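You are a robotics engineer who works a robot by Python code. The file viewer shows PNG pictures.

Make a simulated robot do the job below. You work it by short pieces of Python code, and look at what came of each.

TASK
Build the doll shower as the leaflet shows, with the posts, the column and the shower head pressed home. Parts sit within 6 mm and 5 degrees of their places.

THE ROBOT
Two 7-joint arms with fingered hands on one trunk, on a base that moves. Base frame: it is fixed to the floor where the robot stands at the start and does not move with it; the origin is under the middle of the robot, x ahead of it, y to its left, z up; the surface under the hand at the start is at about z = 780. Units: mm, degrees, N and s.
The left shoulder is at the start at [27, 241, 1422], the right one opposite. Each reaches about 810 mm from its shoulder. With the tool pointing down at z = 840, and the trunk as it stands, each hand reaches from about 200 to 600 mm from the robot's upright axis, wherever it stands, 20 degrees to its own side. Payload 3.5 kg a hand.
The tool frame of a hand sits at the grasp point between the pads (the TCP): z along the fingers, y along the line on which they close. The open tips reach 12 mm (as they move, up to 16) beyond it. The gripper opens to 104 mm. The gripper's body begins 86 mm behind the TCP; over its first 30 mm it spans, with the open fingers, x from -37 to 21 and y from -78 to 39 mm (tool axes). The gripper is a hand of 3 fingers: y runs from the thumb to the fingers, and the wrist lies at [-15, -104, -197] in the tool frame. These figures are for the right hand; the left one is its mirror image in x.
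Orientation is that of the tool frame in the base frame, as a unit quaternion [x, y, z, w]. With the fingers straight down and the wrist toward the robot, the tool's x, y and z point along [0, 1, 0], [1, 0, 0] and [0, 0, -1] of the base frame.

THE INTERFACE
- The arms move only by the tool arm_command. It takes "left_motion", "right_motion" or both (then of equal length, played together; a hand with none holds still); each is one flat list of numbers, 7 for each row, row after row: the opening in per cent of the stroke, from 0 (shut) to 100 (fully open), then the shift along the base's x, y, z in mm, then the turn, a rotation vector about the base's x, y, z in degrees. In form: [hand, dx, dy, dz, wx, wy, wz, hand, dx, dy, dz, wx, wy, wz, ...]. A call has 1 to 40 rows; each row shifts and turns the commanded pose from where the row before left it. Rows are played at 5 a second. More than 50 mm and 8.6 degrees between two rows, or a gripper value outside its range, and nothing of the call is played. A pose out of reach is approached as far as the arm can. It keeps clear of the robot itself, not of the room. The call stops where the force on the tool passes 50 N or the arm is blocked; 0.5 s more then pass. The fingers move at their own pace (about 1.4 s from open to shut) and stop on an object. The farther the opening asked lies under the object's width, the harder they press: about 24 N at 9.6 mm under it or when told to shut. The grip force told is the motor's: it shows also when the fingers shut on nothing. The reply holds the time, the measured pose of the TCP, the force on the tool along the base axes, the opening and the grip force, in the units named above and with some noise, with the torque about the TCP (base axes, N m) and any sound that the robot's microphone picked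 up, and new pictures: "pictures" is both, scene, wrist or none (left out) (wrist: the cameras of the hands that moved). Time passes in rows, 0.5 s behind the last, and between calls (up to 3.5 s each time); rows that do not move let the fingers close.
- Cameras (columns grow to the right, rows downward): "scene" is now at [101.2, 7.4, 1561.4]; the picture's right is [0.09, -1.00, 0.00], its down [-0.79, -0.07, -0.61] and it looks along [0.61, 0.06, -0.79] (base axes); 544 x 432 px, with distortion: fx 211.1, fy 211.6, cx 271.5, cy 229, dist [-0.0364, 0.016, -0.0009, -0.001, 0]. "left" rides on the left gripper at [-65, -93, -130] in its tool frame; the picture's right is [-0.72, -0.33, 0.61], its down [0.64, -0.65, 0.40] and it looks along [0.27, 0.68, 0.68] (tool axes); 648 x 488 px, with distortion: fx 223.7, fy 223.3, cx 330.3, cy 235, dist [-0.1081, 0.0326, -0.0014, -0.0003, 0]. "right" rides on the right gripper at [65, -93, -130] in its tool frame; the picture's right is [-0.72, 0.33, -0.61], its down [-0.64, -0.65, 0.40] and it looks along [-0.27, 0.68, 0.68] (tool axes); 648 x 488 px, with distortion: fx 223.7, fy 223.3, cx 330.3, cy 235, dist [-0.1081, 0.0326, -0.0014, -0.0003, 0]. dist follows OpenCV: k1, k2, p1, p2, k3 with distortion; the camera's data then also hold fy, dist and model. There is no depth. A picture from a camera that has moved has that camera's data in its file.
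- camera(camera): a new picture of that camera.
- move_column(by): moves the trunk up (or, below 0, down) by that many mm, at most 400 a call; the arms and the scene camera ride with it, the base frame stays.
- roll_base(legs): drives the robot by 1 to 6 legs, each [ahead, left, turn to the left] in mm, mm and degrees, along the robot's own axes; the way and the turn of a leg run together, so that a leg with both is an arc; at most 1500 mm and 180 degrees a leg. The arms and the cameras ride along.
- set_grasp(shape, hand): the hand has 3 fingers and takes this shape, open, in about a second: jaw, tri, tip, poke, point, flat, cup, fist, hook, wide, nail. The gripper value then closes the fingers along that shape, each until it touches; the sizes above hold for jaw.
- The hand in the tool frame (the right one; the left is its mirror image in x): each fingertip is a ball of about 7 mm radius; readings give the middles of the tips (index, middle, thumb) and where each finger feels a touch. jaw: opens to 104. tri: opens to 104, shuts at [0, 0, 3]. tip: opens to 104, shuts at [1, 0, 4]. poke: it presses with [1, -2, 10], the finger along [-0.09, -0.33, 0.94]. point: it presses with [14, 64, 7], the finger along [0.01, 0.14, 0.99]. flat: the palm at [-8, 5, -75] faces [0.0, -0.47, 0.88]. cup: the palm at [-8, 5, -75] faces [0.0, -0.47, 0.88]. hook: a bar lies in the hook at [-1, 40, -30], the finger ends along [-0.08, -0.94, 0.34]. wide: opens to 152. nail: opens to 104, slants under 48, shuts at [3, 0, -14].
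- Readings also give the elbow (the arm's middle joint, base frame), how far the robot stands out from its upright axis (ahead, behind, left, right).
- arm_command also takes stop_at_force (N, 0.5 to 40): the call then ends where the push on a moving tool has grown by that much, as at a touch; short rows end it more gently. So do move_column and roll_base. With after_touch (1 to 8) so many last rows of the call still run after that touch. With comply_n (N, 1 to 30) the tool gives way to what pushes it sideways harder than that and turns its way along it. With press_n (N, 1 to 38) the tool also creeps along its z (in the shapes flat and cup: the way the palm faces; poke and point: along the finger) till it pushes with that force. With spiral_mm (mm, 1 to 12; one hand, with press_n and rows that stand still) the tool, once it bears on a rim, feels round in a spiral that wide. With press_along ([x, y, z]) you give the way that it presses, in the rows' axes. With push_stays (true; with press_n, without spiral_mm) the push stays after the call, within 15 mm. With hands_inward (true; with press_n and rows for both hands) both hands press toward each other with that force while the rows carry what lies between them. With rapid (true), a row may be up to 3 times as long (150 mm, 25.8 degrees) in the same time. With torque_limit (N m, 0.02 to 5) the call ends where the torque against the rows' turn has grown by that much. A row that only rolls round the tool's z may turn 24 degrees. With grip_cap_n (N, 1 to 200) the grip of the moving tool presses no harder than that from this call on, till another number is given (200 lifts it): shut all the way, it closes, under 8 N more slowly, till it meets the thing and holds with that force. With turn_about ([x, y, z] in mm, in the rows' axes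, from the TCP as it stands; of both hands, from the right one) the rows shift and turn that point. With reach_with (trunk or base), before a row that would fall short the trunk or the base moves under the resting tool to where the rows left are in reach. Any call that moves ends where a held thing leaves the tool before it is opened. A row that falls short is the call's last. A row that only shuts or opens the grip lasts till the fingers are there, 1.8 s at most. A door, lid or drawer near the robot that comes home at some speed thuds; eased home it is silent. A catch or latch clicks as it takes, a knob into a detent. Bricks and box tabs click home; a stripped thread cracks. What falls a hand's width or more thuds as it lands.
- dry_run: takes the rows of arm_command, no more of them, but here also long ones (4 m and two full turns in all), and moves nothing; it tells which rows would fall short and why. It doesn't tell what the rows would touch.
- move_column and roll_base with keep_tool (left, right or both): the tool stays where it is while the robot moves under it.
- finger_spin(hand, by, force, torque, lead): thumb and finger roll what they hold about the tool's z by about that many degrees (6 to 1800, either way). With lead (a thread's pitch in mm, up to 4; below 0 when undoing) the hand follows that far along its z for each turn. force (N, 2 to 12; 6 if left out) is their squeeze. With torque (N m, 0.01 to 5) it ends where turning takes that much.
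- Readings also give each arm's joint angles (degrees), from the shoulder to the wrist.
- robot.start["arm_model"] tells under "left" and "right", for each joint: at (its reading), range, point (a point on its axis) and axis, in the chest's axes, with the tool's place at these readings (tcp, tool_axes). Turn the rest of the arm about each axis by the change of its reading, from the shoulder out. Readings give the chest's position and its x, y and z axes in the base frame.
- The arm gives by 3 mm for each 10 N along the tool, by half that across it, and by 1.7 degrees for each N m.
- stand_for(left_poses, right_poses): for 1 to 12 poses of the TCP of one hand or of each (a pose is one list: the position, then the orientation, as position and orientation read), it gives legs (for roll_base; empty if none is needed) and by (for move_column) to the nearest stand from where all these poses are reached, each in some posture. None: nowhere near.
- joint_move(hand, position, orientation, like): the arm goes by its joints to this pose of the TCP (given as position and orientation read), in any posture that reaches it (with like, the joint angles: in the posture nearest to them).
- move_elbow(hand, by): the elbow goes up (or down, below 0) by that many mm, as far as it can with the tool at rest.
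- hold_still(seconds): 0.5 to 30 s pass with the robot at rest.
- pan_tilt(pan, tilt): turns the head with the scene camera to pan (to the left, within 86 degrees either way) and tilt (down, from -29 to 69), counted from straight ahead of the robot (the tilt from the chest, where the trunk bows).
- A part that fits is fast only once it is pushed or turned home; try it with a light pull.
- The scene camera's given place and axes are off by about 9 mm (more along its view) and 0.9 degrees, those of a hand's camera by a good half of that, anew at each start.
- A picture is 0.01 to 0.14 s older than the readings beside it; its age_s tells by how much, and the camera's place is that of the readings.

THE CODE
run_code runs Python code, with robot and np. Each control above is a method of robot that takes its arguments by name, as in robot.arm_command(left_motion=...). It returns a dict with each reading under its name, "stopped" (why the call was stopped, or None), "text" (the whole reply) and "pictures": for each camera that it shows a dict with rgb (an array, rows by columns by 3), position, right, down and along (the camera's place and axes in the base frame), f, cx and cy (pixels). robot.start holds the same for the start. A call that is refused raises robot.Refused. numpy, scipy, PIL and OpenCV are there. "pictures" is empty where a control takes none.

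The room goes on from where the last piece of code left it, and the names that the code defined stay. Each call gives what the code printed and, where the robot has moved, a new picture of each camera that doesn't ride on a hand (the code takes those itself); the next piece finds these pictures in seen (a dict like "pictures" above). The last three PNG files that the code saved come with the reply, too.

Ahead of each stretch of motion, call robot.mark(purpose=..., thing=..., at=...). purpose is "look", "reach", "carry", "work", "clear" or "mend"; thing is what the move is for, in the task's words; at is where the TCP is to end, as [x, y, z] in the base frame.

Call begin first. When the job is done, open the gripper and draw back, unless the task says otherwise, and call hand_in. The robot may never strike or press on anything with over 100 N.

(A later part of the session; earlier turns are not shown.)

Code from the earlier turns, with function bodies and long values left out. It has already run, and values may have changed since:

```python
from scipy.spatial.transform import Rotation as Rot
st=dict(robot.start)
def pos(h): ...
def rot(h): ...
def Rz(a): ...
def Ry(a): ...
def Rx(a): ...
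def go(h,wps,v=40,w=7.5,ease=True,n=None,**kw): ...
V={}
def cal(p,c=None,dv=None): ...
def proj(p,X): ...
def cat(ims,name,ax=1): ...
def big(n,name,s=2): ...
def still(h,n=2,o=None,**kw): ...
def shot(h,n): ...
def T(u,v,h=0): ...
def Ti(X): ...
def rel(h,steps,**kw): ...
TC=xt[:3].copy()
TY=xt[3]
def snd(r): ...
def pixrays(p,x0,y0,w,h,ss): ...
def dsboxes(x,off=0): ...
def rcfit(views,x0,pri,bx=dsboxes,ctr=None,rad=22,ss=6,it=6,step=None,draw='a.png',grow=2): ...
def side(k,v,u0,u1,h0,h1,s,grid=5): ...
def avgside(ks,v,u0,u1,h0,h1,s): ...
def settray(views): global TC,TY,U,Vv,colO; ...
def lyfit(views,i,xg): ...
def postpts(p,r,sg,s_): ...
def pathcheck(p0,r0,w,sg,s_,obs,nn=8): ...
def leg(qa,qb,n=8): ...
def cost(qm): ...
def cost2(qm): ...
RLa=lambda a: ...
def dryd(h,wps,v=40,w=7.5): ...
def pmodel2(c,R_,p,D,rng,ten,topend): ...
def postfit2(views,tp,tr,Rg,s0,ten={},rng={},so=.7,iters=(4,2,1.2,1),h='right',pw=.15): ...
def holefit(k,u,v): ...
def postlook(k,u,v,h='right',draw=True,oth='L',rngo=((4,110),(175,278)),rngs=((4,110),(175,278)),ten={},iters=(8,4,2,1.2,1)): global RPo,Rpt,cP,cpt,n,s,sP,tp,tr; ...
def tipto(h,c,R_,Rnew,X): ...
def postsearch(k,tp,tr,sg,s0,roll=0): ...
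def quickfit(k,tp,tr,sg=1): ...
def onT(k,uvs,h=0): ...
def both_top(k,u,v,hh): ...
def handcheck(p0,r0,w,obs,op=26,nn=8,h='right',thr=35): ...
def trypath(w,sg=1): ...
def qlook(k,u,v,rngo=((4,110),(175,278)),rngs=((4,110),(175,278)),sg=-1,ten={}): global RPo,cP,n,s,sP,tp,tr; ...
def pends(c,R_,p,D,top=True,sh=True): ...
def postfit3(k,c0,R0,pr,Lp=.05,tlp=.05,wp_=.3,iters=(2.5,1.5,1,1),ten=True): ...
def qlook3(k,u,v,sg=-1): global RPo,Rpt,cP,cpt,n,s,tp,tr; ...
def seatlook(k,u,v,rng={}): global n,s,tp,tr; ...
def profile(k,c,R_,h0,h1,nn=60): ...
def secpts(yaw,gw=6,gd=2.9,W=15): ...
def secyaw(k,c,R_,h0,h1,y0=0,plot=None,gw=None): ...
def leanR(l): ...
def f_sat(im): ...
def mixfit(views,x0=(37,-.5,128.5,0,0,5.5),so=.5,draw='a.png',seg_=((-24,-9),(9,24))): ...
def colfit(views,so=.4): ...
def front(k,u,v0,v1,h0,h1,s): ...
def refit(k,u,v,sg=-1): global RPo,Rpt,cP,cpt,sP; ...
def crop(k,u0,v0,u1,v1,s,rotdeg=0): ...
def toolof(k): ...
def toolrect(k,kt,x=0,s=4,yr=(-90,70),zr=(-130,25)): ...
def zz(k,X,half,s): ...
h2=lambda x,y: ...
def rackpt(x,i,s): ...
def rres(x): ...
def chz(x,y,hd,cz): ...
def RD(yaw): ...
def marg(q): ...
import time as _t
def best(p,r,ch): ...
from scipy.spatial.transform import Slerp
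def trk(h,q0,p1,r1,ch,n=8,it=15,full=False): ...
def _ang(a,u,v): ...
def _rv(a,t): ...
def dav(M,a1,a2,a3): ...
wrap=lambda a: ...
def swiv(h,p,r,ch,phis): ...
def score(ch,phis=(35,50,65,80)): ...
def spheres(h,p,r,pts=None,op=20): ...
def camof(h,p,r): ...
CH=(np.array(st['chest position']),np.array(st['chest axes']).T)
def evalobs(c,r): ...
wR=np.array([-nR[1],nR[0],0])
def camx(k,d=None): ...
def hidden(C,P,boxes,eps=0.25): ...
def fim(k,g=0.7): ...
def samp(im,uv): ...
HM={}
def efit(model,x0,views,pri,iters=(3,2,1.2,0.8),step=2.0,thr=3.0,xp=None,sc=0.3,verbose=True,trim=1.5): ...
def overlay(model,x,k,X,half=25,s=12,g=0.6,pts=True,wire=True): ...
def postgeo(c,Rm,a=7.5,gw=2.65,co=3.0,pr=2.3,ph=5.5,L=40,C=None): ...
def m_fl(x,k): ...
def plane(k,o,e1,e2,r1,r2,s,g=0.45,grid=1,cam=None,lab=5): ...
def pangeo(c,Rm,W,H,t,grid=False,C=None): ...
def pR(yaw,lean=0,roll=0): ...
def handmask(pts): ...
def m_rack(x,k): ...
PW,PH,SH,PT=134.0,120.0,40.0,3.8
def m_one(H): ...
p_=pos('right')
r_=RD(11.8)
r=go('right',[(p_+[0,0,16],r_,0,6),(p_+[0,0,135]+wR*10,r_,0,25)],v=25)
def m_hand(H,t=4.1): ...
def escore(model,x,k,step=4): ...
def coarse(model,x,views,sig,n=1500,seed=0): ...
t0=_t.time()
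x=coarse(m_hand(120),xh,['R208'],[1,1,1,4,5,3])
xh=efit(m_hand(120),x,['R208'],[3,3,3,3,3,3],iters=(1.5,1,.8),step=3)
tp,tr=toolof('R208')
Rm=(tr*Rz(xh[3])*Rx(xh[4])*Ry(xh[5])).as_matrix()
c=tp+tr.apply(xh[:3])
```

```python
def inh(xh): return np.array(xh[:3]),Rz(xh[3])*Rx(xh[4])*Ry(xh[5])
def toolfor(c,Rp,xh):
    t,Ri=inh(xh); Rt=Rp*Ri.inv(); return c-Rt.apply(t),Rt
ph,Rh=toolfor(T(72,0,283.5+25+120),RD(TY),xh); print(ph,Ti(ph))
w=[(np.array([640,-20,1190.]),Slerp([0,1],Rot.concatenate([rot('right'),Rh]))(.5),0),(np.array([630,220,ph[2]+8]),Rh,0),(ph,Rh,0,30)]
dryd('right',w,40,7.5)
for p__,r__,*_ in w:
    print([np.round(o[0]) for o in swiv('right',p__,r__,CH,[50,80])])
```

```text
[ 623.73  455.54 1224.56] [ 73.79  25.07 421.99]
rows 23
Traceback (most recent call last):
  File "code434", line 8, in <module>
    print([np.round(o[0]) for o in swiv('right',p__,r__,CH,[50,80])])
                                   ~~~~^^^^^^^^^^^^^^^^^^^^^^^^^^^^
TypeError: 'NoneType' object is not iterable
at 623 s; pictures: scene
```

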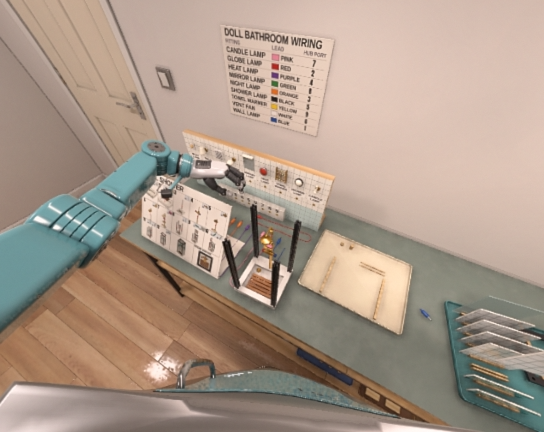

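```python
def pathq(h,w,p0=None,r0=None,phis=(50,80),n=3):
    p0=pos(h) if p0 is None else p0; r0=rot(h) if r0 is None else r0
    for wp in w:
        sl=Slerp([0,1],Rot.concatenate([r0,wp[1]]))
        for t in np.linspace(0,1,n+1)[1:]:
            p__=p0+(wp[0]-p0)*t; s=swiv(h,p__,sl(t),CH,phis); print('  ',np.round(p__),None if s is None else [np.round(o[0]).astype(int).tolist() for o in s])
        p0,r0=wp[0],wp[1]
w=[(np.array([715,-30,1090.]),Slerp([0,1],Rot.concatenate([rot('right'),Rh]))(.5),0),(np.array([680,230,ph[2]+5]),Rh,0),(ph,Rh,0,30)]
dryd('right',w,40,7.5); pathq('right',w)
```

```text
rows 23
   [ 671. -197. 1051.] [[-29, 36, 46, 113, 49, -69, -2], [-53, 53, 44, 113, 55, -49, 16]]
   [ 693. -113. 1071.] [[-21, 41, 31, 121, 38, -74, 17], [-42, 63, 31, 121, 42, -57, 40]]
   [ 715.  -30. 1090.] [[-4, 46, 10, 122, 29, -82, 34], [-7, 72, -4, 122, 36, -67, 58]]
   [ 703.   57. 1137.] [[18, 47, -13, 127, 25, -98, 49], [45, 70, -51, 127, 37, -83, 73]]
   [ 692.  143. 1183.] [[42, 39, -34, 124, 24, -112, 61], [73, 55, -73, 124, 43, -97, 84]]
   [ 680.  230. 1230.] [[59, 25, -45, 114, 23, -121, 67], [84, 37, -76, 114, 48, -106, 90]]
   [ 661.  305. 1228.] [[64, 13, -52, 103, 19, -121, 70], [85, 23, -78, 103, 46, -108, 92]]
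   [ 642.  380. 1226.] [[68, 0, -56, 87, 16, -117, 73], [86, 8, -80, 87, 44, -106, 92]]
   [ 624.  456. 1225.] [[73, -14, -57, 66, 13, -110, 74], [87, -8, -80, 66, 42, -102, 89]]
at 623 s; pictures: scene
```

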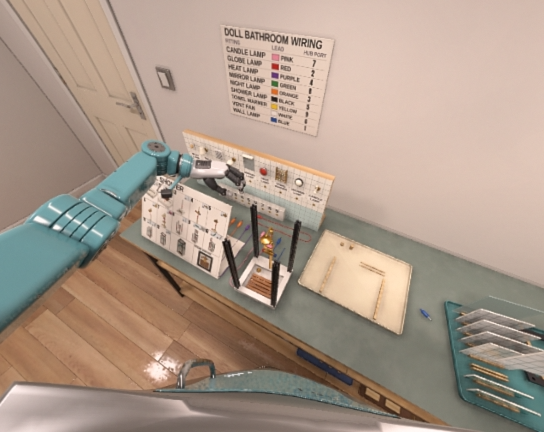

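```python
r=go('right',w,v=40,w=7.5)
print(r.get('right_touch'),st['chest position'],st['right_elbow'])
def both_shots(k):
    shot('right','R%d'%k); shot('left','L%d'%k)
both_shots(209)
big('R209','a.png',2); big('L209','b.png',2)
```

```text
t 627.5 stopped None
right [ 624.6  455.8 1226.2] rv [-1.46 -2.59  2.84] F [-0.3, -0.2, -0.9] M [0.01, -0.01, 0.01] w 0.5 gf 11.6 J [92.4, -7.0, -87.5, 66.5, 50.5, -98.0, 93.1]
  touch right [[4.6, 0.4, 3.7], [-12.1, 2.2, 2.5], [0.2, -4.3, 3.2]] tips [[5.2, 4.5, 3.9], [-11.3, 6.5, 2.5], [-1.3, -7.7, 2.9]]
[[4.6, 0.4, 3.7], [-12.1, 2.2, 2.5], [0.2, -4.3, 3.2]] [172.9, 177.0, 1399.5] [534.7, 164.0, 1407.1]
at 627 s; pictures: scene, a.png, b.png
```

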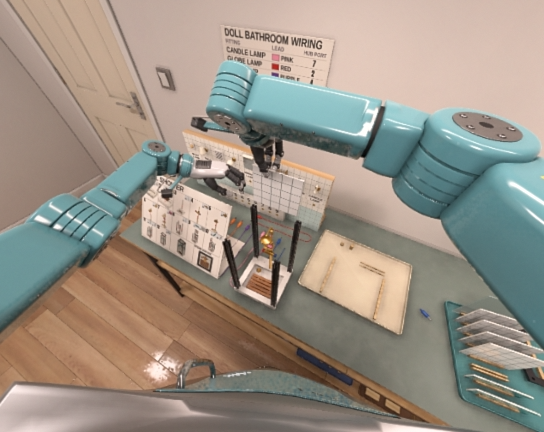

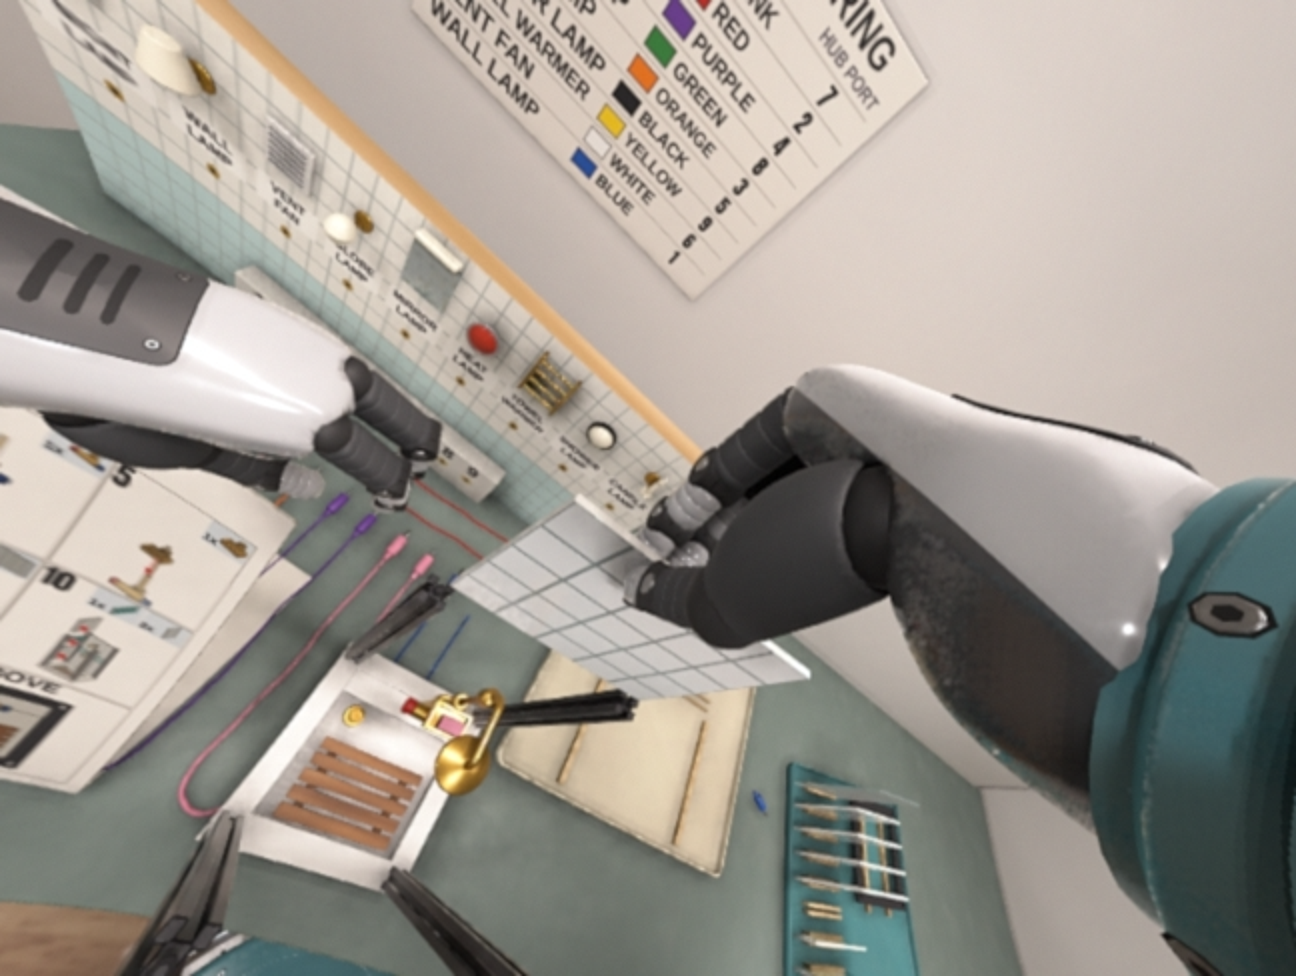

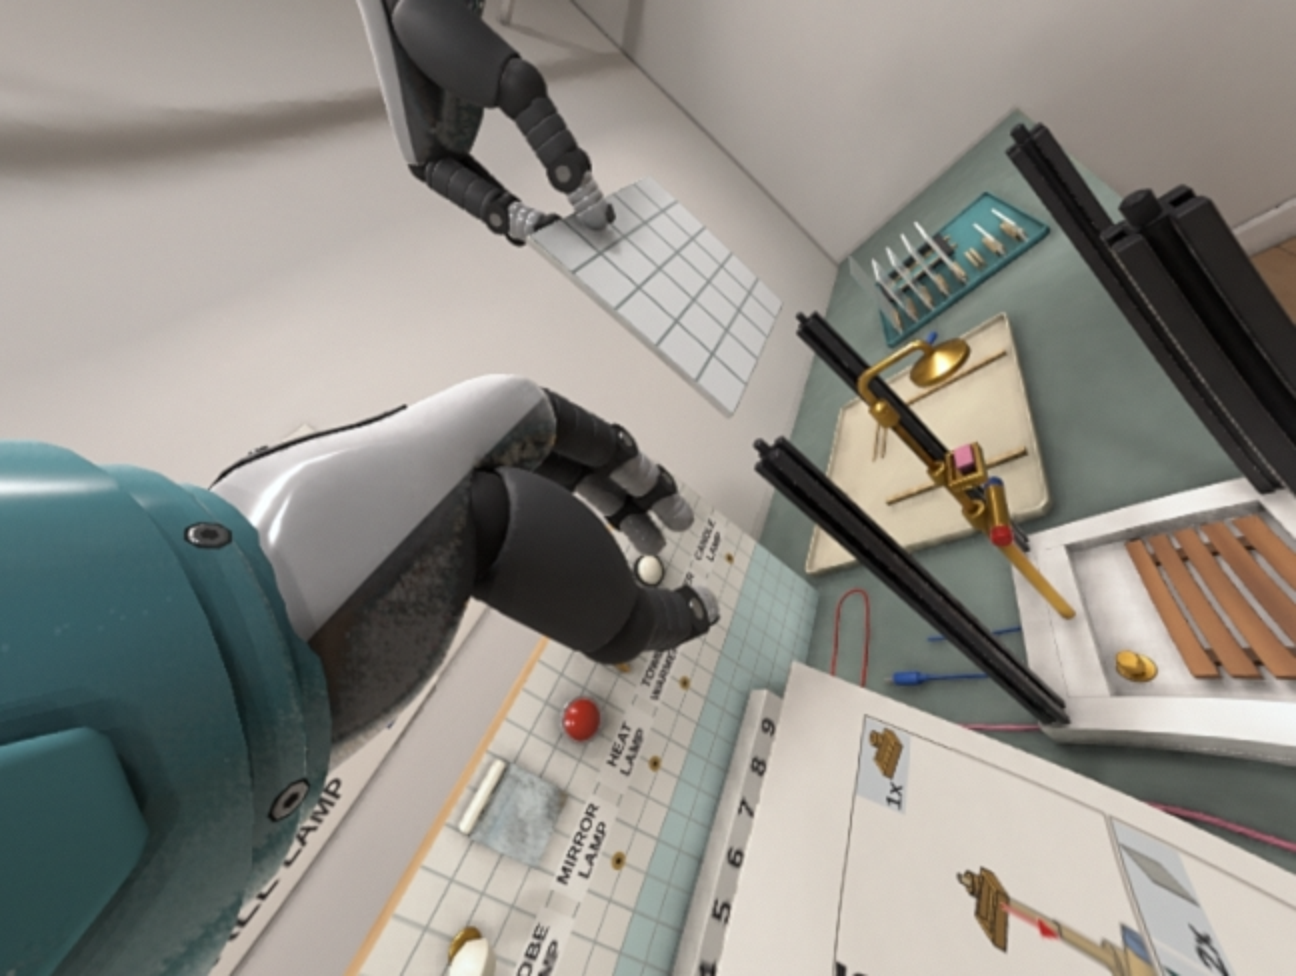

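```python
PUV=[(72,72),(72,-72),(-72,72),(-72,-72)]; PN=['BL','BR','FL','FR']
PA,PG,PC,PR,PP=7.55,2.55,4.1,2.8,7.5
_q=[(PC,PG),(PA,PG),(PA,PA),(PG,PA),(PG,PC)]; RING=np.array([(x*cs-y*sn,x*sn+y*cs,0) for cs,sn in [(1,0),(0,1),(-1,0),(0,-1)] for x,y in _q],float)
RE=[i for i in range(20) if i%5 in (1,2,4)]
def postgeo2(c,Rm,C,L=70):
    d=Rm.T@(C-c); an=np.arctan2(d[1],d[0]); lat=np.array([-np.sin(an),np.cos(an),0]); cn=RING[[2,7,12,17]]*(1-0.02)
    sd=(cn@lat)/(np.hypot(d[0],d[1])-cn@np.array([np.cos(an),np.sin(an),0])); e0,e1=cn[sd.argmin()],cn[sd.argmax()]
    A=[RING[i] for i in RE]+[e0,e1,lat*PR+[0,0,.5],-lat*PR+[0,0,.5]]; B=[RING[(i+1)%20] for i in RE]+[e0-[0,0,L],e1-[0,0,L],lat*PR+[0,0,PP+.8],-lat*PR+[0,0,PP+.8]]
    far=-np.array([np.cos(an),np.sin(an),0])*PR*.95+[0,0,PP]; A.append(far-lat*2.2);B.append(far+lat*2.2)
    bx=[(c+Rm@[sx*(PA+PG)/2,sy*(PA+PG)/2,-140],Rm,[(PA-PG)/2,(PA-PG)/2,140]) for sx in (1,-1) for sy in (1,-1)]+[(c+Rm@[0,0,-140],Rm,[PC,PC,140]),(c+Rm@[0,0,PP/2],Rm,[PR*.8,PR*.8,PP/2])]
    return c+np.array(A)@Rm.T,c+np.array(B)@Rm.T,bx
RTm=Rz(TY).as_matrix()
def rv(v): 
    t=np.linalg.norm(v); return np.eye(3) if t<1e-12 else _rv(np.asarray(v)/t,np.radians(t))
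def postpose(i,y):
    u,v=PUV[i]; return TC+RTm@[u+y[0],v+y[1],283.5+y[2]], RTm@rv(np.array([-y[1]/283*57.3,y[0]/283*57.3,y[3]]))
WALL={'B':(72,0,0,(0,1)),'L':(0,72,90,(2,0)),'R':(0,-72,90,(3,1))}   # u,v,yaw,(post at +x, post at -x)
def panpose(wall,y,H):
    """y: along, across, height of bottom edge middle above post tops, yaw, lean, roll"""
    u,v,yw,_=WALL[wall]; R0=RD(TY+yw).as_matrix(); Rm=R0@rv(np.array([0,0,y[3]]))@rv(np.array([y[4],0,0]))@rv(np.array([0,y[5],0]))
    b=T(u,v,283.5)+R0@[y[0],y[1],-y[2]]; return b-Rm[:,2]*H,Rm
_CC={}
def camq(k,d,ctr):
    if k not in _CC: _CC[k]=dict(cal(k))
    p=dict(_CC[k]); Rr=rv(d[3:6]); p['position']=ctr+Rr@(np.array(p['position'])-ctr)+d[:3]
    for a in ('right','down','along'): p[a]=Rr@p[a]
    return p
CTR=T(0,0,283)
def m_ins(wall,H,views,grid=True,posts=(0,1,2,3),t=4.1,L=70):
    def m(x,k):
        j=views.index(k); cam=camq(k,x[22+6*j:28+6*j],CTR); C=cam['position']; A=[];B=[];pol=[];bx=[]
        for i in posts:
            a,b,b_=postgeo2(*postpose(i,x[4*i:4*i+4]),C,L); A.append(a);B.append(b);pol+=[0]*len(a);bx+=b_
        if H:
            c,Rm=panpose(wall,x[16:22],H); a,b,p_,b_=pangeo(c,Rm,PW,H,t,grid,C); A.append(a);B.append(b);pol+=p_;bx+=b_
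        return cam,np.vstack(A),np.vstack(B),pol,bx
    return m
def pan_from_hand(wall,k,xh,H):
    tp,tr=toolof(k); t,Ri=inh(xh); Rp=tr*Ri; b=tp+tr.apply(t)+Rp.apply([0,0,H]); u,v,yw,_=WALL[wall]; R0=RD(TY+yw); d=R0.inv().apply(b-T(u,v,283.5)); e=(R0.inv()*Rp).as_euler('ZXY',degrees=True)
    return np.r_[d[0],d[1],-d[2],e]
def m_handg(H,grid=True,t=4.1):
    def m(x,k):
        tp,tr=toolof(k); Rm=(tr*Rz(x[3])*Rx(x[4])*Ry(x[5])).as_matrix(); cam=camx(k); a,b,p_,b_=pangeo(tp+tr.apply(x[:3]),Rm,PW,H,t,grid,np.array(cam['position']))
        return cam,a,b,p_,b_
    return m
xh8=efit(m_handg(120),xh,['R208'],[3]*6,iters=(1.5,1,.8),step=3); print(np.round(xh8,2))
xh=efit(m_handg(120),coarse(m_handg(120),xh8,['R209'],[1,1,1,2,2,2],600),['R209'],[3]*6,iters=(1.5,1,.8),step=3); print(np.round(xh,2),np.round(efit.sd,2))
vs=['R209','L209']; mi=m_ins('B',120,vs); X=np.r_[np.zeros(16),pan_from_hand('B','R209',xh,120),np.zeros(12)]; print(np.round(X[16:22],2))
def quad(mi,X,vs,wall,name='a.png',half=20,s=12,pts=True):
    ims=[]
    for k in vs: ims.append(np.hstack([overlay(mi,X,k,T(*PUV[i],287),half,s,0.55,pts) for i in WALL[wall][3]]))
    cat(ims,name,0)
cat([np.hstack([overlay(mi,X,k,T(*PUV[i],287),20,12,0.55,False) for i in range(4)]) for k in vs],'a.png',0)
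```

```text
R208 n313 mad0.08
[-25.37  -0.07  -5.75  -2.89   2.37   1.62]
  R209 n305 mad0.06
[-25.54   0.32  -4.4   -3.27   3.08   3.37] [0.12 0.18 0.28 0.06 0.07 0.09]
[ 3.12 -0.2  25.77 -0.22  0.63  1.54]
at 627 s; pictures: a.png
```

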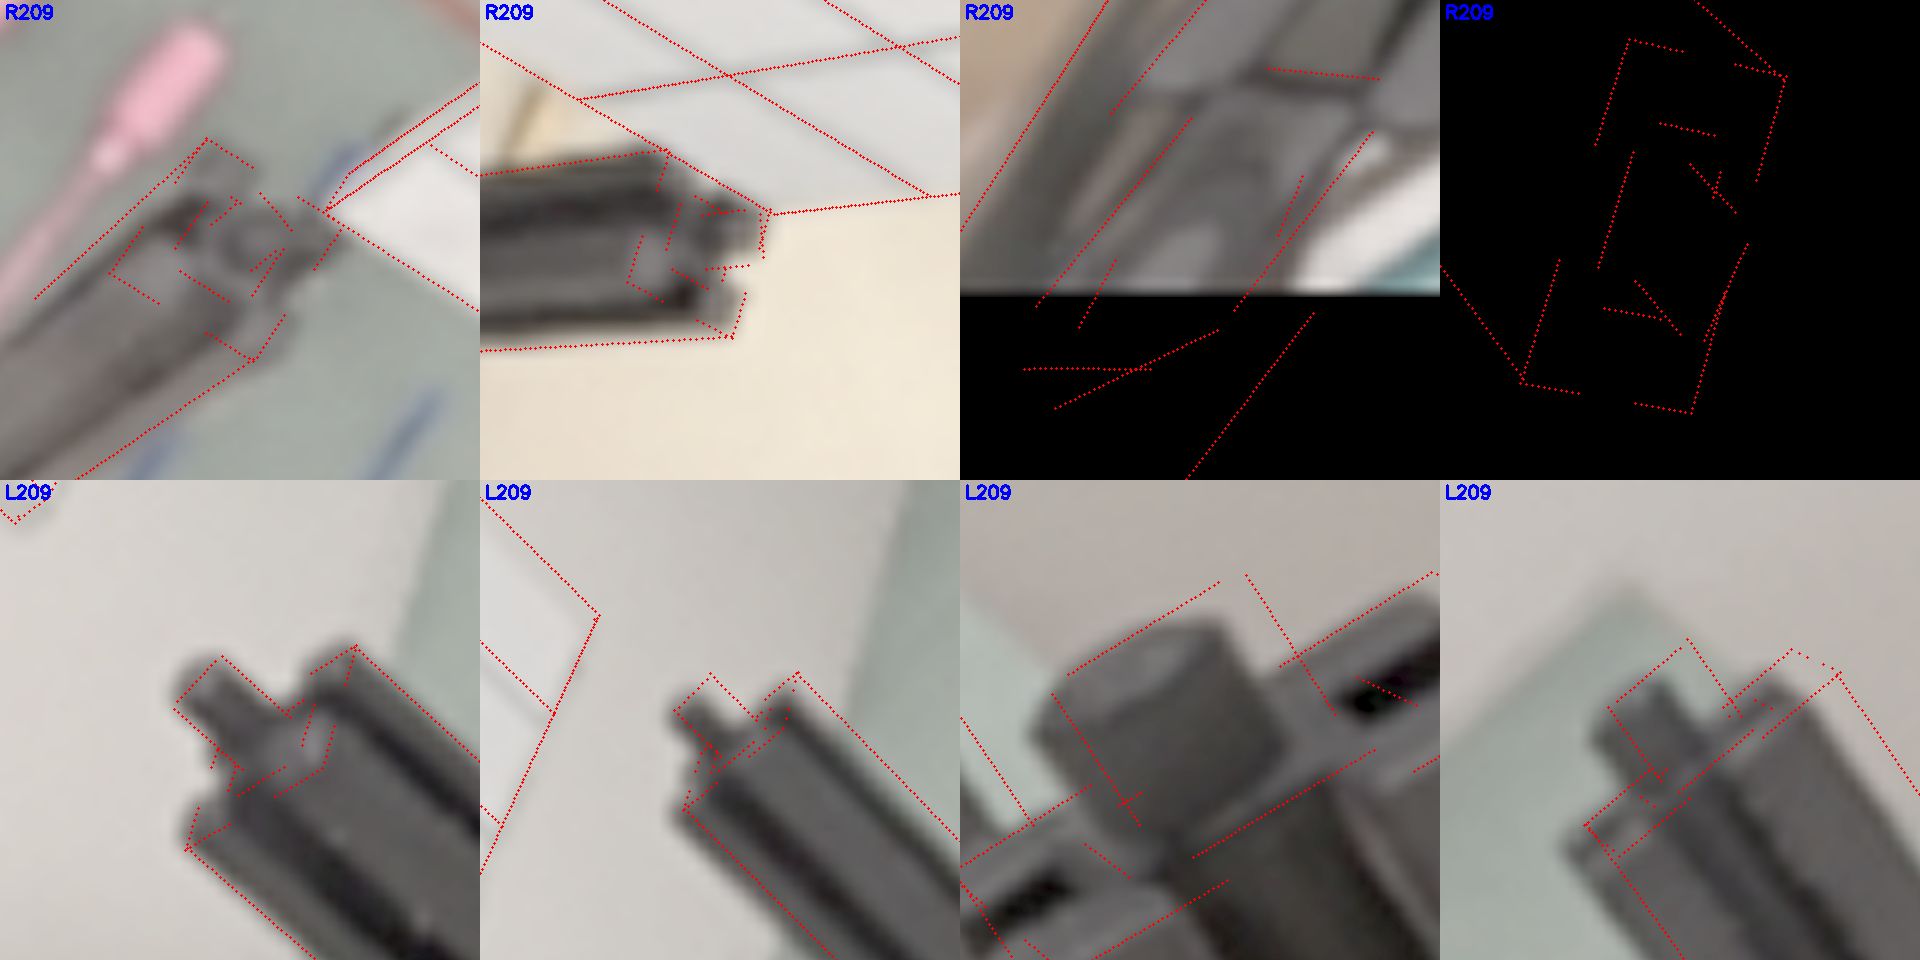

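```python
pri=np.r_[[1.2,1.2,.25,1.2]*4,[4,4,4,3,3,3],[1.5,1.5,1.5,.2,.2,.2],[3,3,3,.3,.3,.3]]
X0=X.copy(); X0[0:16]=0
# start from a 2D shift of the left view
Xc=coarse(m_ins('B',0,vs,L=40),X0,['L209'],np.r_[np.zeros(28),2,2,2,.3,.3,.3],600); print(np.round(Xc[28:],2))
Xc=coarse(m_ins('B',0,vs,posts=(0,1),L=40),Xc,['R209'],np.r_[np.zeros(22),2,2,0,0,0,.5,np.zeros(6)],400); print(np.round(Xc[22:28],2))
t0=_t.time(); X=efit(mi,Xc,vs,pri,iters=(2.5,1.5,1,.8),step=2,xp=X0,trim=1.2)
def rep(X,wall,H):
    print('posts',np.round(X[:16].reshape(4,4),2).tolist()); print('panel',np.round(X[16:22],2),'sd',np.round(efit.sd[16:22],2),'cams',np.round(X[22:],2))
    c,Rm=panpose(wall,X[16:22],H); R0=RD(TY+WALL[wall][2]).as_matrix(); o=[]
    for sg,i in zip((1,-1),WALL[wall][3]):
        pc,pRm=postpose(i,X[4*i:4*i+4]); ax=pRm@RTm.T@R0[:,0]; g=pc-sg*ax*(72-PW/2); d=R0.T@(c+Rm@[sg*PW/2,0,H]-g); o.append([d[0],d[1],-d[2]])
        print('  corner at',PN[i],'along %.2f across %.2f height %.2f'%tuple(o[-1]))
    return np.array(o)
cr=rep(X,'B',120); print(_t.time()-t0)
cat([np.hstack([overlay(mi,X,k,T(*PUV[i],287),20,12,0.55,True) for i in range(4)]) for k in vs],'a.png',0)
cat([overlay(mi,X,'L209',(335,160),(90,80),5,0.9),overlay(mi,X,'R209',(305,305),(105,80),5,0.9)],'b.png')
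```

```text
[-1.32  0.84 -0.39  0.03  0.15 -0.53]
[-0.84  1.2   0.    0.    0.   -0.36]
  R209 n579 mad0.10 L209 n825 mad0.09
posts [[0.35, -1.22, 0.16, -0.58], [0.68, 0.96, 0.02, -0.41], [0.15, -0.48, -0.2, 3.65], [0.53, 1.1, 0.05, 0.98]]
panel [ 2.88  0.31 24.47 -0.37  0.66  1.55] sd [0.53 0.46 0.28 0.12 0.1  0.11] cams [ 0.37 -0.22 -0.99  0.06  0.05  0.16 -1.26  0.5   0.24  0.14 -0.04 -0.2 ]
  corner at BL along 4.07 across -0.40 height 26.15
  corner at BR along 1.94 across 0.01 height 22.65
10.860610246658325
at 627 s; pictures: a.png, b.png
```

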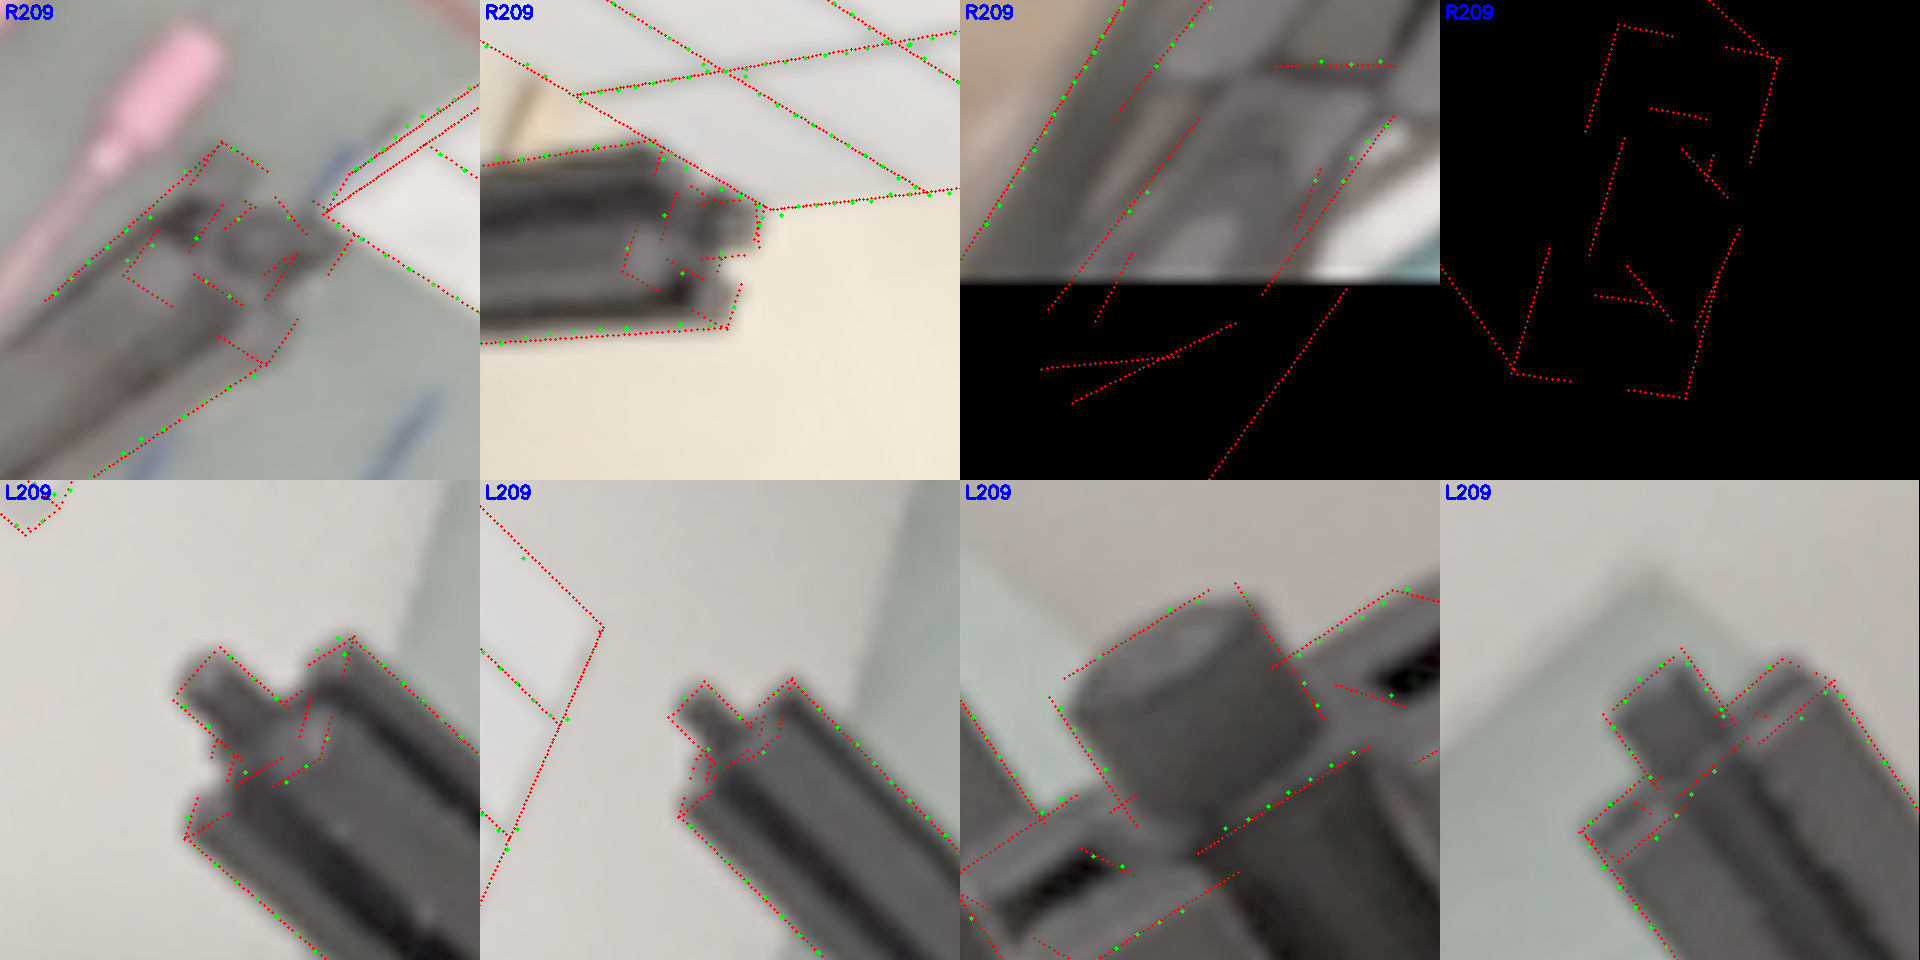

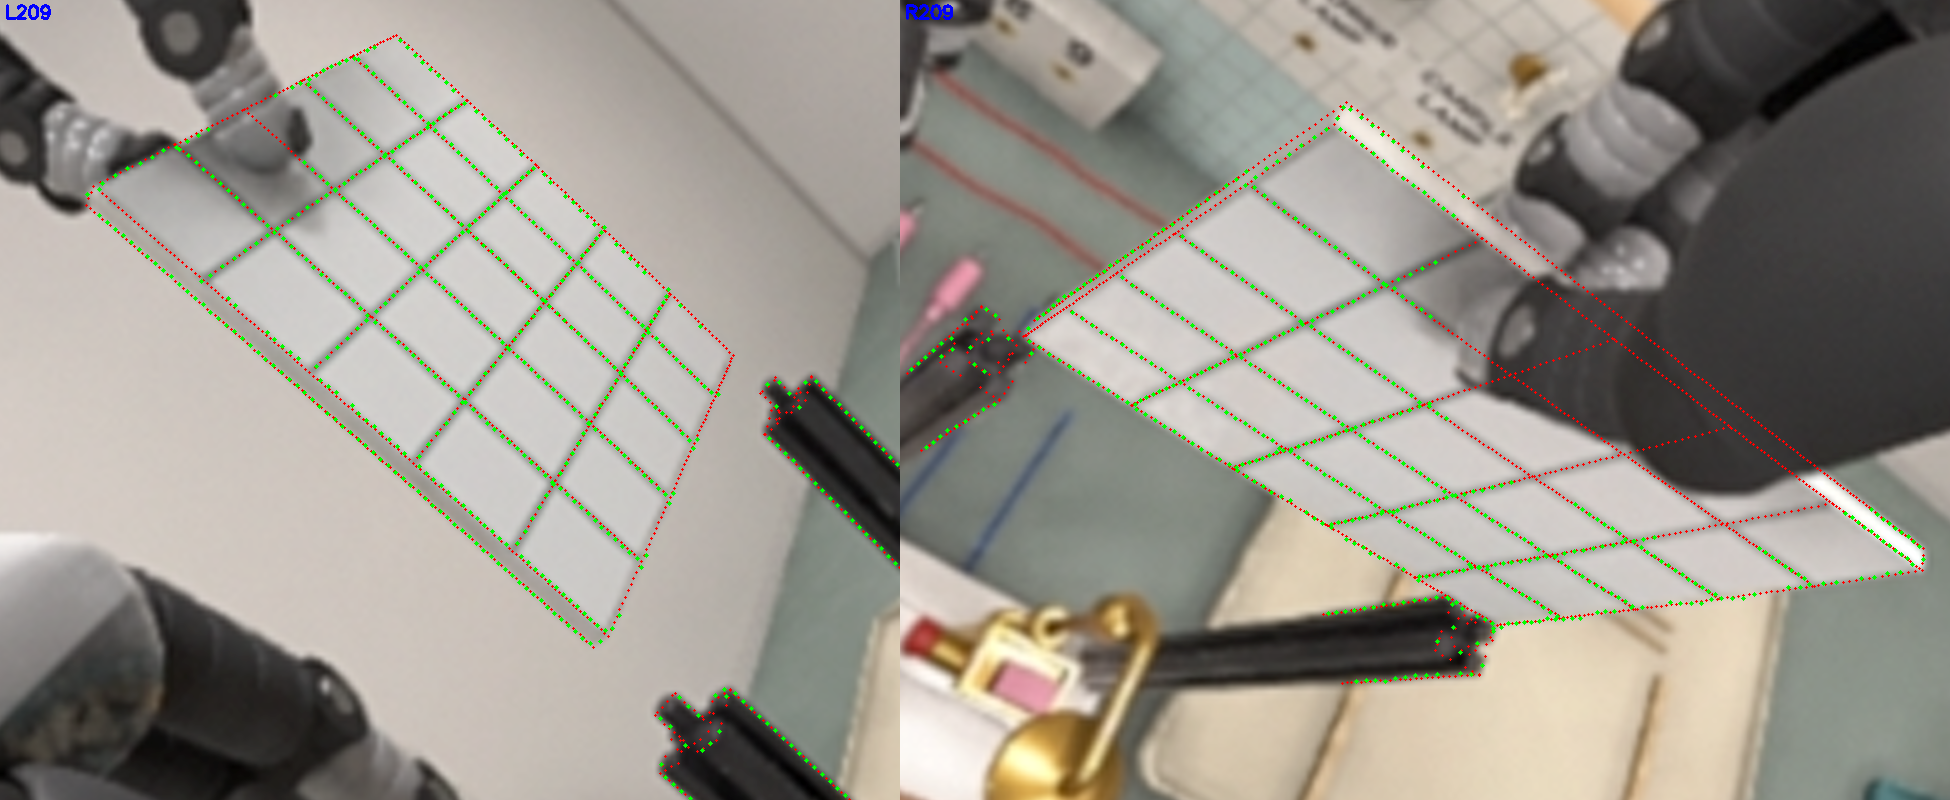

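```python
def grooves(X,wall):
    R0=RD(TY+WALL[wall][2]).as_matrix(); g=[]
    for sg,i in zip((1,-1),WALL[wall][3]):
        pc,pRm=postpose(i,X[4*i:4*i+4]); g.append(pc-sg*(pRm@RTm.T@R0[:,0])*(72-PW/2))
    return g,R0
def target(X,wall,H,side,al,ac,ht,roll,lean=0,ac2=None):
    """side +1/-1: which bottom corner is placed at (al,ac,ht) from its groove; ac2: across of the other corner"""
    g,R0=grooves(X,wall); ac2=ac if ac2 is None else ac2
    a1,a0=(ac,ac2) if side>0 else (ac2,ac)
    d=R0.T@(g[0]-g[1]); yaw=np.degrees(np.arctan2(d[1]+a1-a0,d[0]))
    Rm=R0@rv(np.array([0,0,yaw]))@rv(np.array([lean,0,0]))@rv(np.array([0,roll,0]))
    cn=g[0 if side>0 else 1]+R0@[al,ac,-ht]
    return cn-Rm@[side*PW/2,0,H],Rm
def steps(X,wall,H,tp,tg):
    """tg: list of ((c,Rm),nrows); returns rel rows"""
    c,Rm=panpose(wall,X[16:22],H); t=Rm.T@(tp-c); out=[]; p=tp; Rp=Rot.from_matrix(Rm)
    for (c2,R2),n in tg:
        sl=Slerp([0,1],Rot.from_matrix([Rm,R2]))
        for f in np.linspace(0,1,n+1)[1:]:
            Rn=sl(f); b=(c+Rm[:,2]*H)*(1-f)+(c2+R2[:,2]*H)*f; pn=b+Rn.apply(t-[0,0,H]); out.append(tuple(np.r_[pn-p,np.degrees((Rn*Rp.inv()).as_rotvec())])); p,Rp=pn,Rn
        c,Rm=c2,R2
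    return out
S_=steps(X,'B',120,toolof('R209')[0],[(target(X,'B',120,-1,0.3,0,11,5.0),3),(target(X,'B',120,-1,0.3,0,3.5,5.0),2)])
print(np.round(S_,2))
r=rel('right',S_,stop_at_force=2.5); both_shots(210)
def measure(k,wall,H,Xp,xh,grid=True,posts=(0,1,2,3),pp=.35,draw=True,t=4.1,cs=[1,1,1,1.5,1.5,2],it=(2,1.2,.8)):
    vs=['R%d'%k,'L%d'%k]; mh=m_handg(H,grid,t)
    xh=efit(mh,coarse(mh,xh,vs[:1],cs,400),vs[:1],[3]*6,iters=(1.5,1,.8),step=3,verbose=False); print('in hand',np.round(xh,2))
    X0=np.r_[Xp[:16],pan_from_hand(wall,vs[0],xh,H),Xp[22:34]]; X0[16:19]+=(RD(TY+WALL[wall][2]).inv().apply(Xp[22:25]))*[1,1,-1]
    mi=m_ins(wall,H,vs,grid,posts,t)
    pri=np.r_[[pp,pp,.1,.5]*4,[4,4,4,3,3,3],[1.5,1.5,1.5,.2,.2,.2],[1,1,1,.15,.15,.15]]
    X=efit(mi,X0,vs,pri,iters=it,step=2,trim=1.2); cr=rep(X,wall,H)
    if draw: quad(mi,X,vs,wall,half=18,s=16,pts=False)
    return X,xh,cr
X,xh,cr=measure(210,'B',120,X,xh)
```

```text
[[-0.04 -2.98 -2.11  1.17 -0.1  -0.07]
 [-0.05 -2.99 -2.16  1.17 -0.1  -0.07]
 [-0.05 -2.99 -2.21  1.17 -0.1  -0.07]
 [ 0.    0.   -3.75  0.    0.    0.  ]
 [ 0.    0.   -3.75  0.    0.    0.  ]]
t 628.8 stopped None
right [ 624.3  445.7 1210.8] rv [ 1.95 -3.24  2.51] F [0.5, -0.4, -0.3] M [0.03, -0.03, 0.02] w 0.5 gf 11.9 J [89.9, -2.5, -87.7, 74.4, 48.0, -97.2, 98.5]
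  touch right [[4.8, 1.1, 2.9], [-12.3, 1.8, 3.6], [0.5, -3.4, 3.4]] tips [[5.2, 4.5, 3.9], [-11.3, 6.5, 2.5], [-1.3, -7.7, 2.9]]
in hand [-25.51   0.19  -4.71  -3.33   2.91   3.15]
  R210 n556 mad0.08 L210 n804 mad0.07
posts [[0.27, -1.12, 0.18, -0.36], [0.67, 1.0, 0.02, -0.45], [0.15, -0.58, -0.22, 3.67], [0.69, 1.07, 0.06, 1.11]]
panel [ 0.29  0.89  8.02  0.01 -0.15  4.96] sd [0.26 0.2  0.18 0.08 0.07 0.08] cams [-0.26 -0.64 -1.02  0.12  0.15  0.04 -1.15  0.45  0.09  0.12 -0.04 -0.15]
  corner at BL along 1.16 across 0.65 height 13.66
  corner at BR along -0.45 across 0.18 height 2.22
at 629 s; pictures: scene, a.png
```

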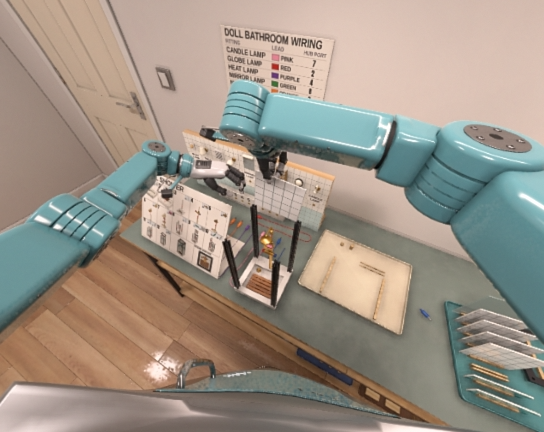

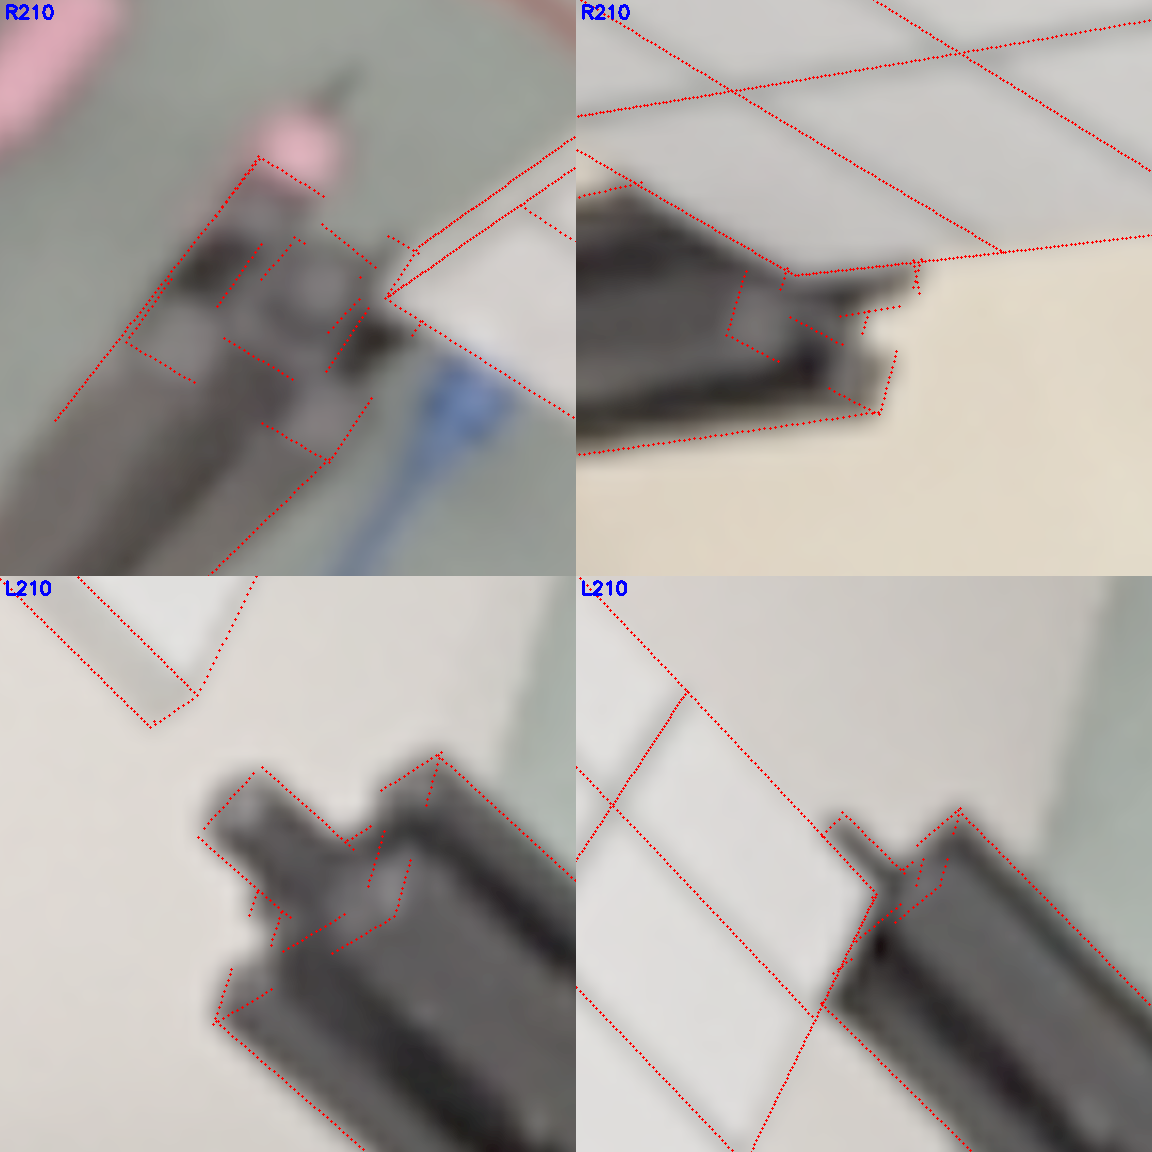

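```python
S_=steps(X,'B',120,toolof('R210')[0],[(target(X,'B',120,-1,0.6,0,1.5,4.96,-0.15,0.3),1),(target(X,'B',120,-1,0.6,0,-3.5,4.96,-0.15,0.3),3)])
print(np.round(S_,2))
r=rel('right',S_,stop_at_force=2.2); both_shots(211)
X,xh,cr=measure(211,'B',120,X,xh)
```

```text
[[-0.42  1.02 -0.73 -0.   -0.01  0.09]
 [ 0.    0.   -1.67  0.    0.   -0.  ]
 [-0.    0.   -1.67  0.    0.    0.  ]
 [ 0.    0.   -1.67  0.    0.    0.  ]]
t 629.9 stopped None
right [ 623.5  446.8 1206.9] rv [ 1.95 -3.24  2.51] F [-0.1, -0.1, -0.3] M [0.01, 0.02, 0.0] w 0.5 gf 12.1 J [89.4, -2.7, -88.0, 74.1, 47.5, -96.8, 98.8]
  touch right [[5.0, 1.6, 3.7], [-11.9, 1.9, 3.1], [0.0, -2.5, 2.3]] tips [[5.2, 4.5, 3.9], [-11.3, 6.5, 2.5], [-1.3, -7.7, 2.9]]
in hand [-25.51   0.22  -4.66  -3.34   2.9    3.11]
  R211 n562 mad0.09 L211 n802 mad0.07
posts [[0.22, -1.13, 0.2, -0.16], [0.67, 1.05, 0.02, -0.45], [0.17, -0.6, -0.24, 3.65], [0.77, 1.09, 0.05, 1.16]]
panel [ 1.03  0.75  2.75 -0.01 -0.19  4.93] sd [0.25 0.19 0.18 0.08 0.07 0.08] cams [ 1.   -0.59  0.17  0.17  0.16  0.11 -1.06  0.34  0.1   0.09 -0.05 -0.13]
  corner at BL along 1.92 across 0.52 height 8.33
  corner at BR along 0.23 across 0.07 height -3.00
at 630 s; pictures: scene, a.png
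```

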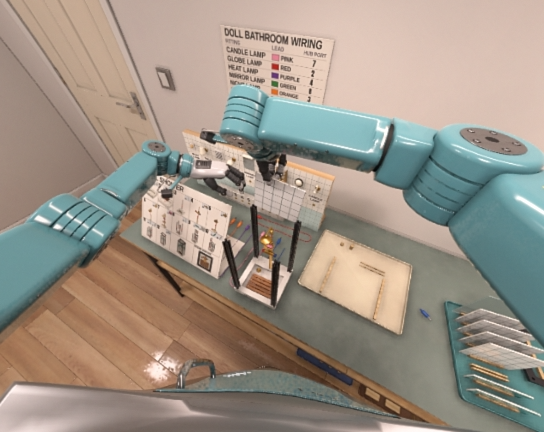

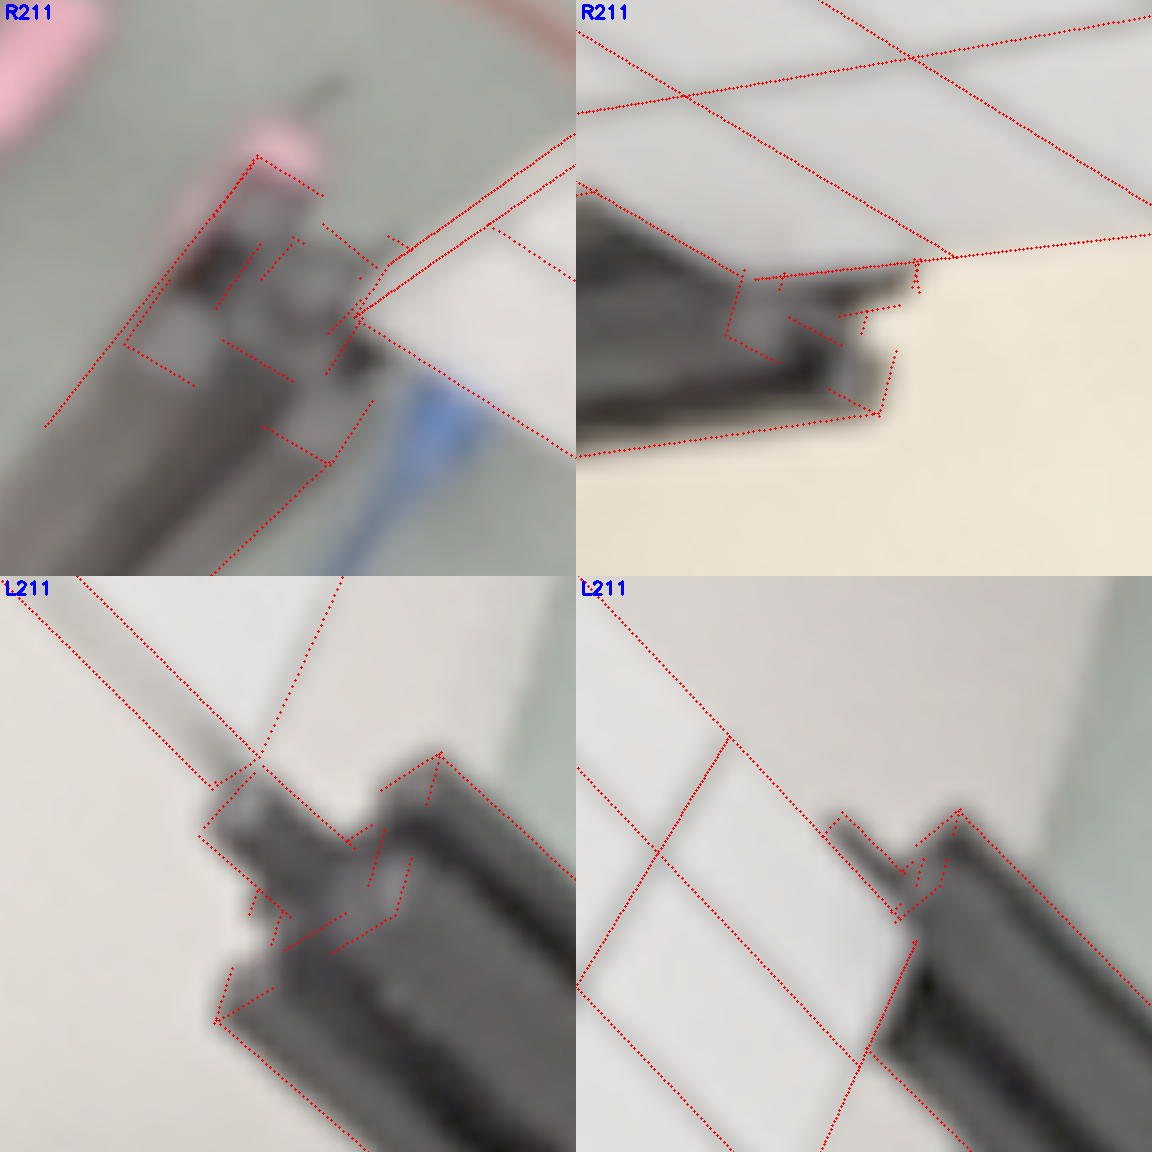

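```python
S_=steps(X,'B',120,toolof('R211')[0],[(target(X,'B',120,1,0.0,0.0,8.0,4.93,-0.15,0.0),2),(target(X,'B',120,1,0.0,0.0,2.0,2.4,-0.15,0.0),3)])
print(np.round(S_,2))
r=rel('right',S_,stop_at_force=2.5); both_shots(212)
X,xh,cr=measure(212,'B',120,X,xh,pp=1.0)
```

```text
[[-0.03 -0.97 -0.17 -0.    0.02  0.11]
 [-0.03 -0.97 -0.17 -0.    0.02  0.11]
 [-0.18  1.63 -1.27 -0.84 -0.09 -0.  ]
 [-0.18  1.63 -1.29 -0.84 -0.09 -0.  ]
 [-0.17  1.62 -1.32 -0.84 -0.09 -0.  ]]
t 631.4 stopped None
right [ 623.9  449.5 1202.1] rv [-0.65 -3.24  2.84] F [-0.8, 0.6, -1.2] M [0.02, 0.02, -0.02] w 0.5 gf 11.8 J [89.4, -5.0, -88.7, 70.7, 47.7, -97.3, 96.5]
  touch right [[4.7, 0.8, 3.1], [-11.2, 2.1, 3.5], [-0.4, -2.8, 2.9]] tips [[5.2, 4.5, 3.9], [-11.3, 6.5, 2.5], [-1.3, -7.7, 2.9]]
in hand [-25.65   0.29  -4.19  -3.33   3.     3.99]
  R212 n551 mad0.08 L212 n798 mad0.08
posts [[0.29, -1.19, 0.22, 0.0], [0.91, 0.76, 0.02, -0.38], [0.3, -0.56, -0.26, 3.55], [1.08, 1.36, 0.05, 1.12]]
panel [ 0.22  0.62 -0.74 -0.42 -0.15  3.21] sd [0.44 0.33 0.2  0.11 0.08 0.09] cams [ 0.92 -0.44 -0.25  0.07  0.16  0.13 -0.85  0.2  -0.2   0.09 -0.02 -0.05]
  corner at BL along 1.30 across -0.18 height 2.81
  corner at BR along -0.43 across 0.17 height -4.50
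at 631 s; pictures: scene, a.png
```

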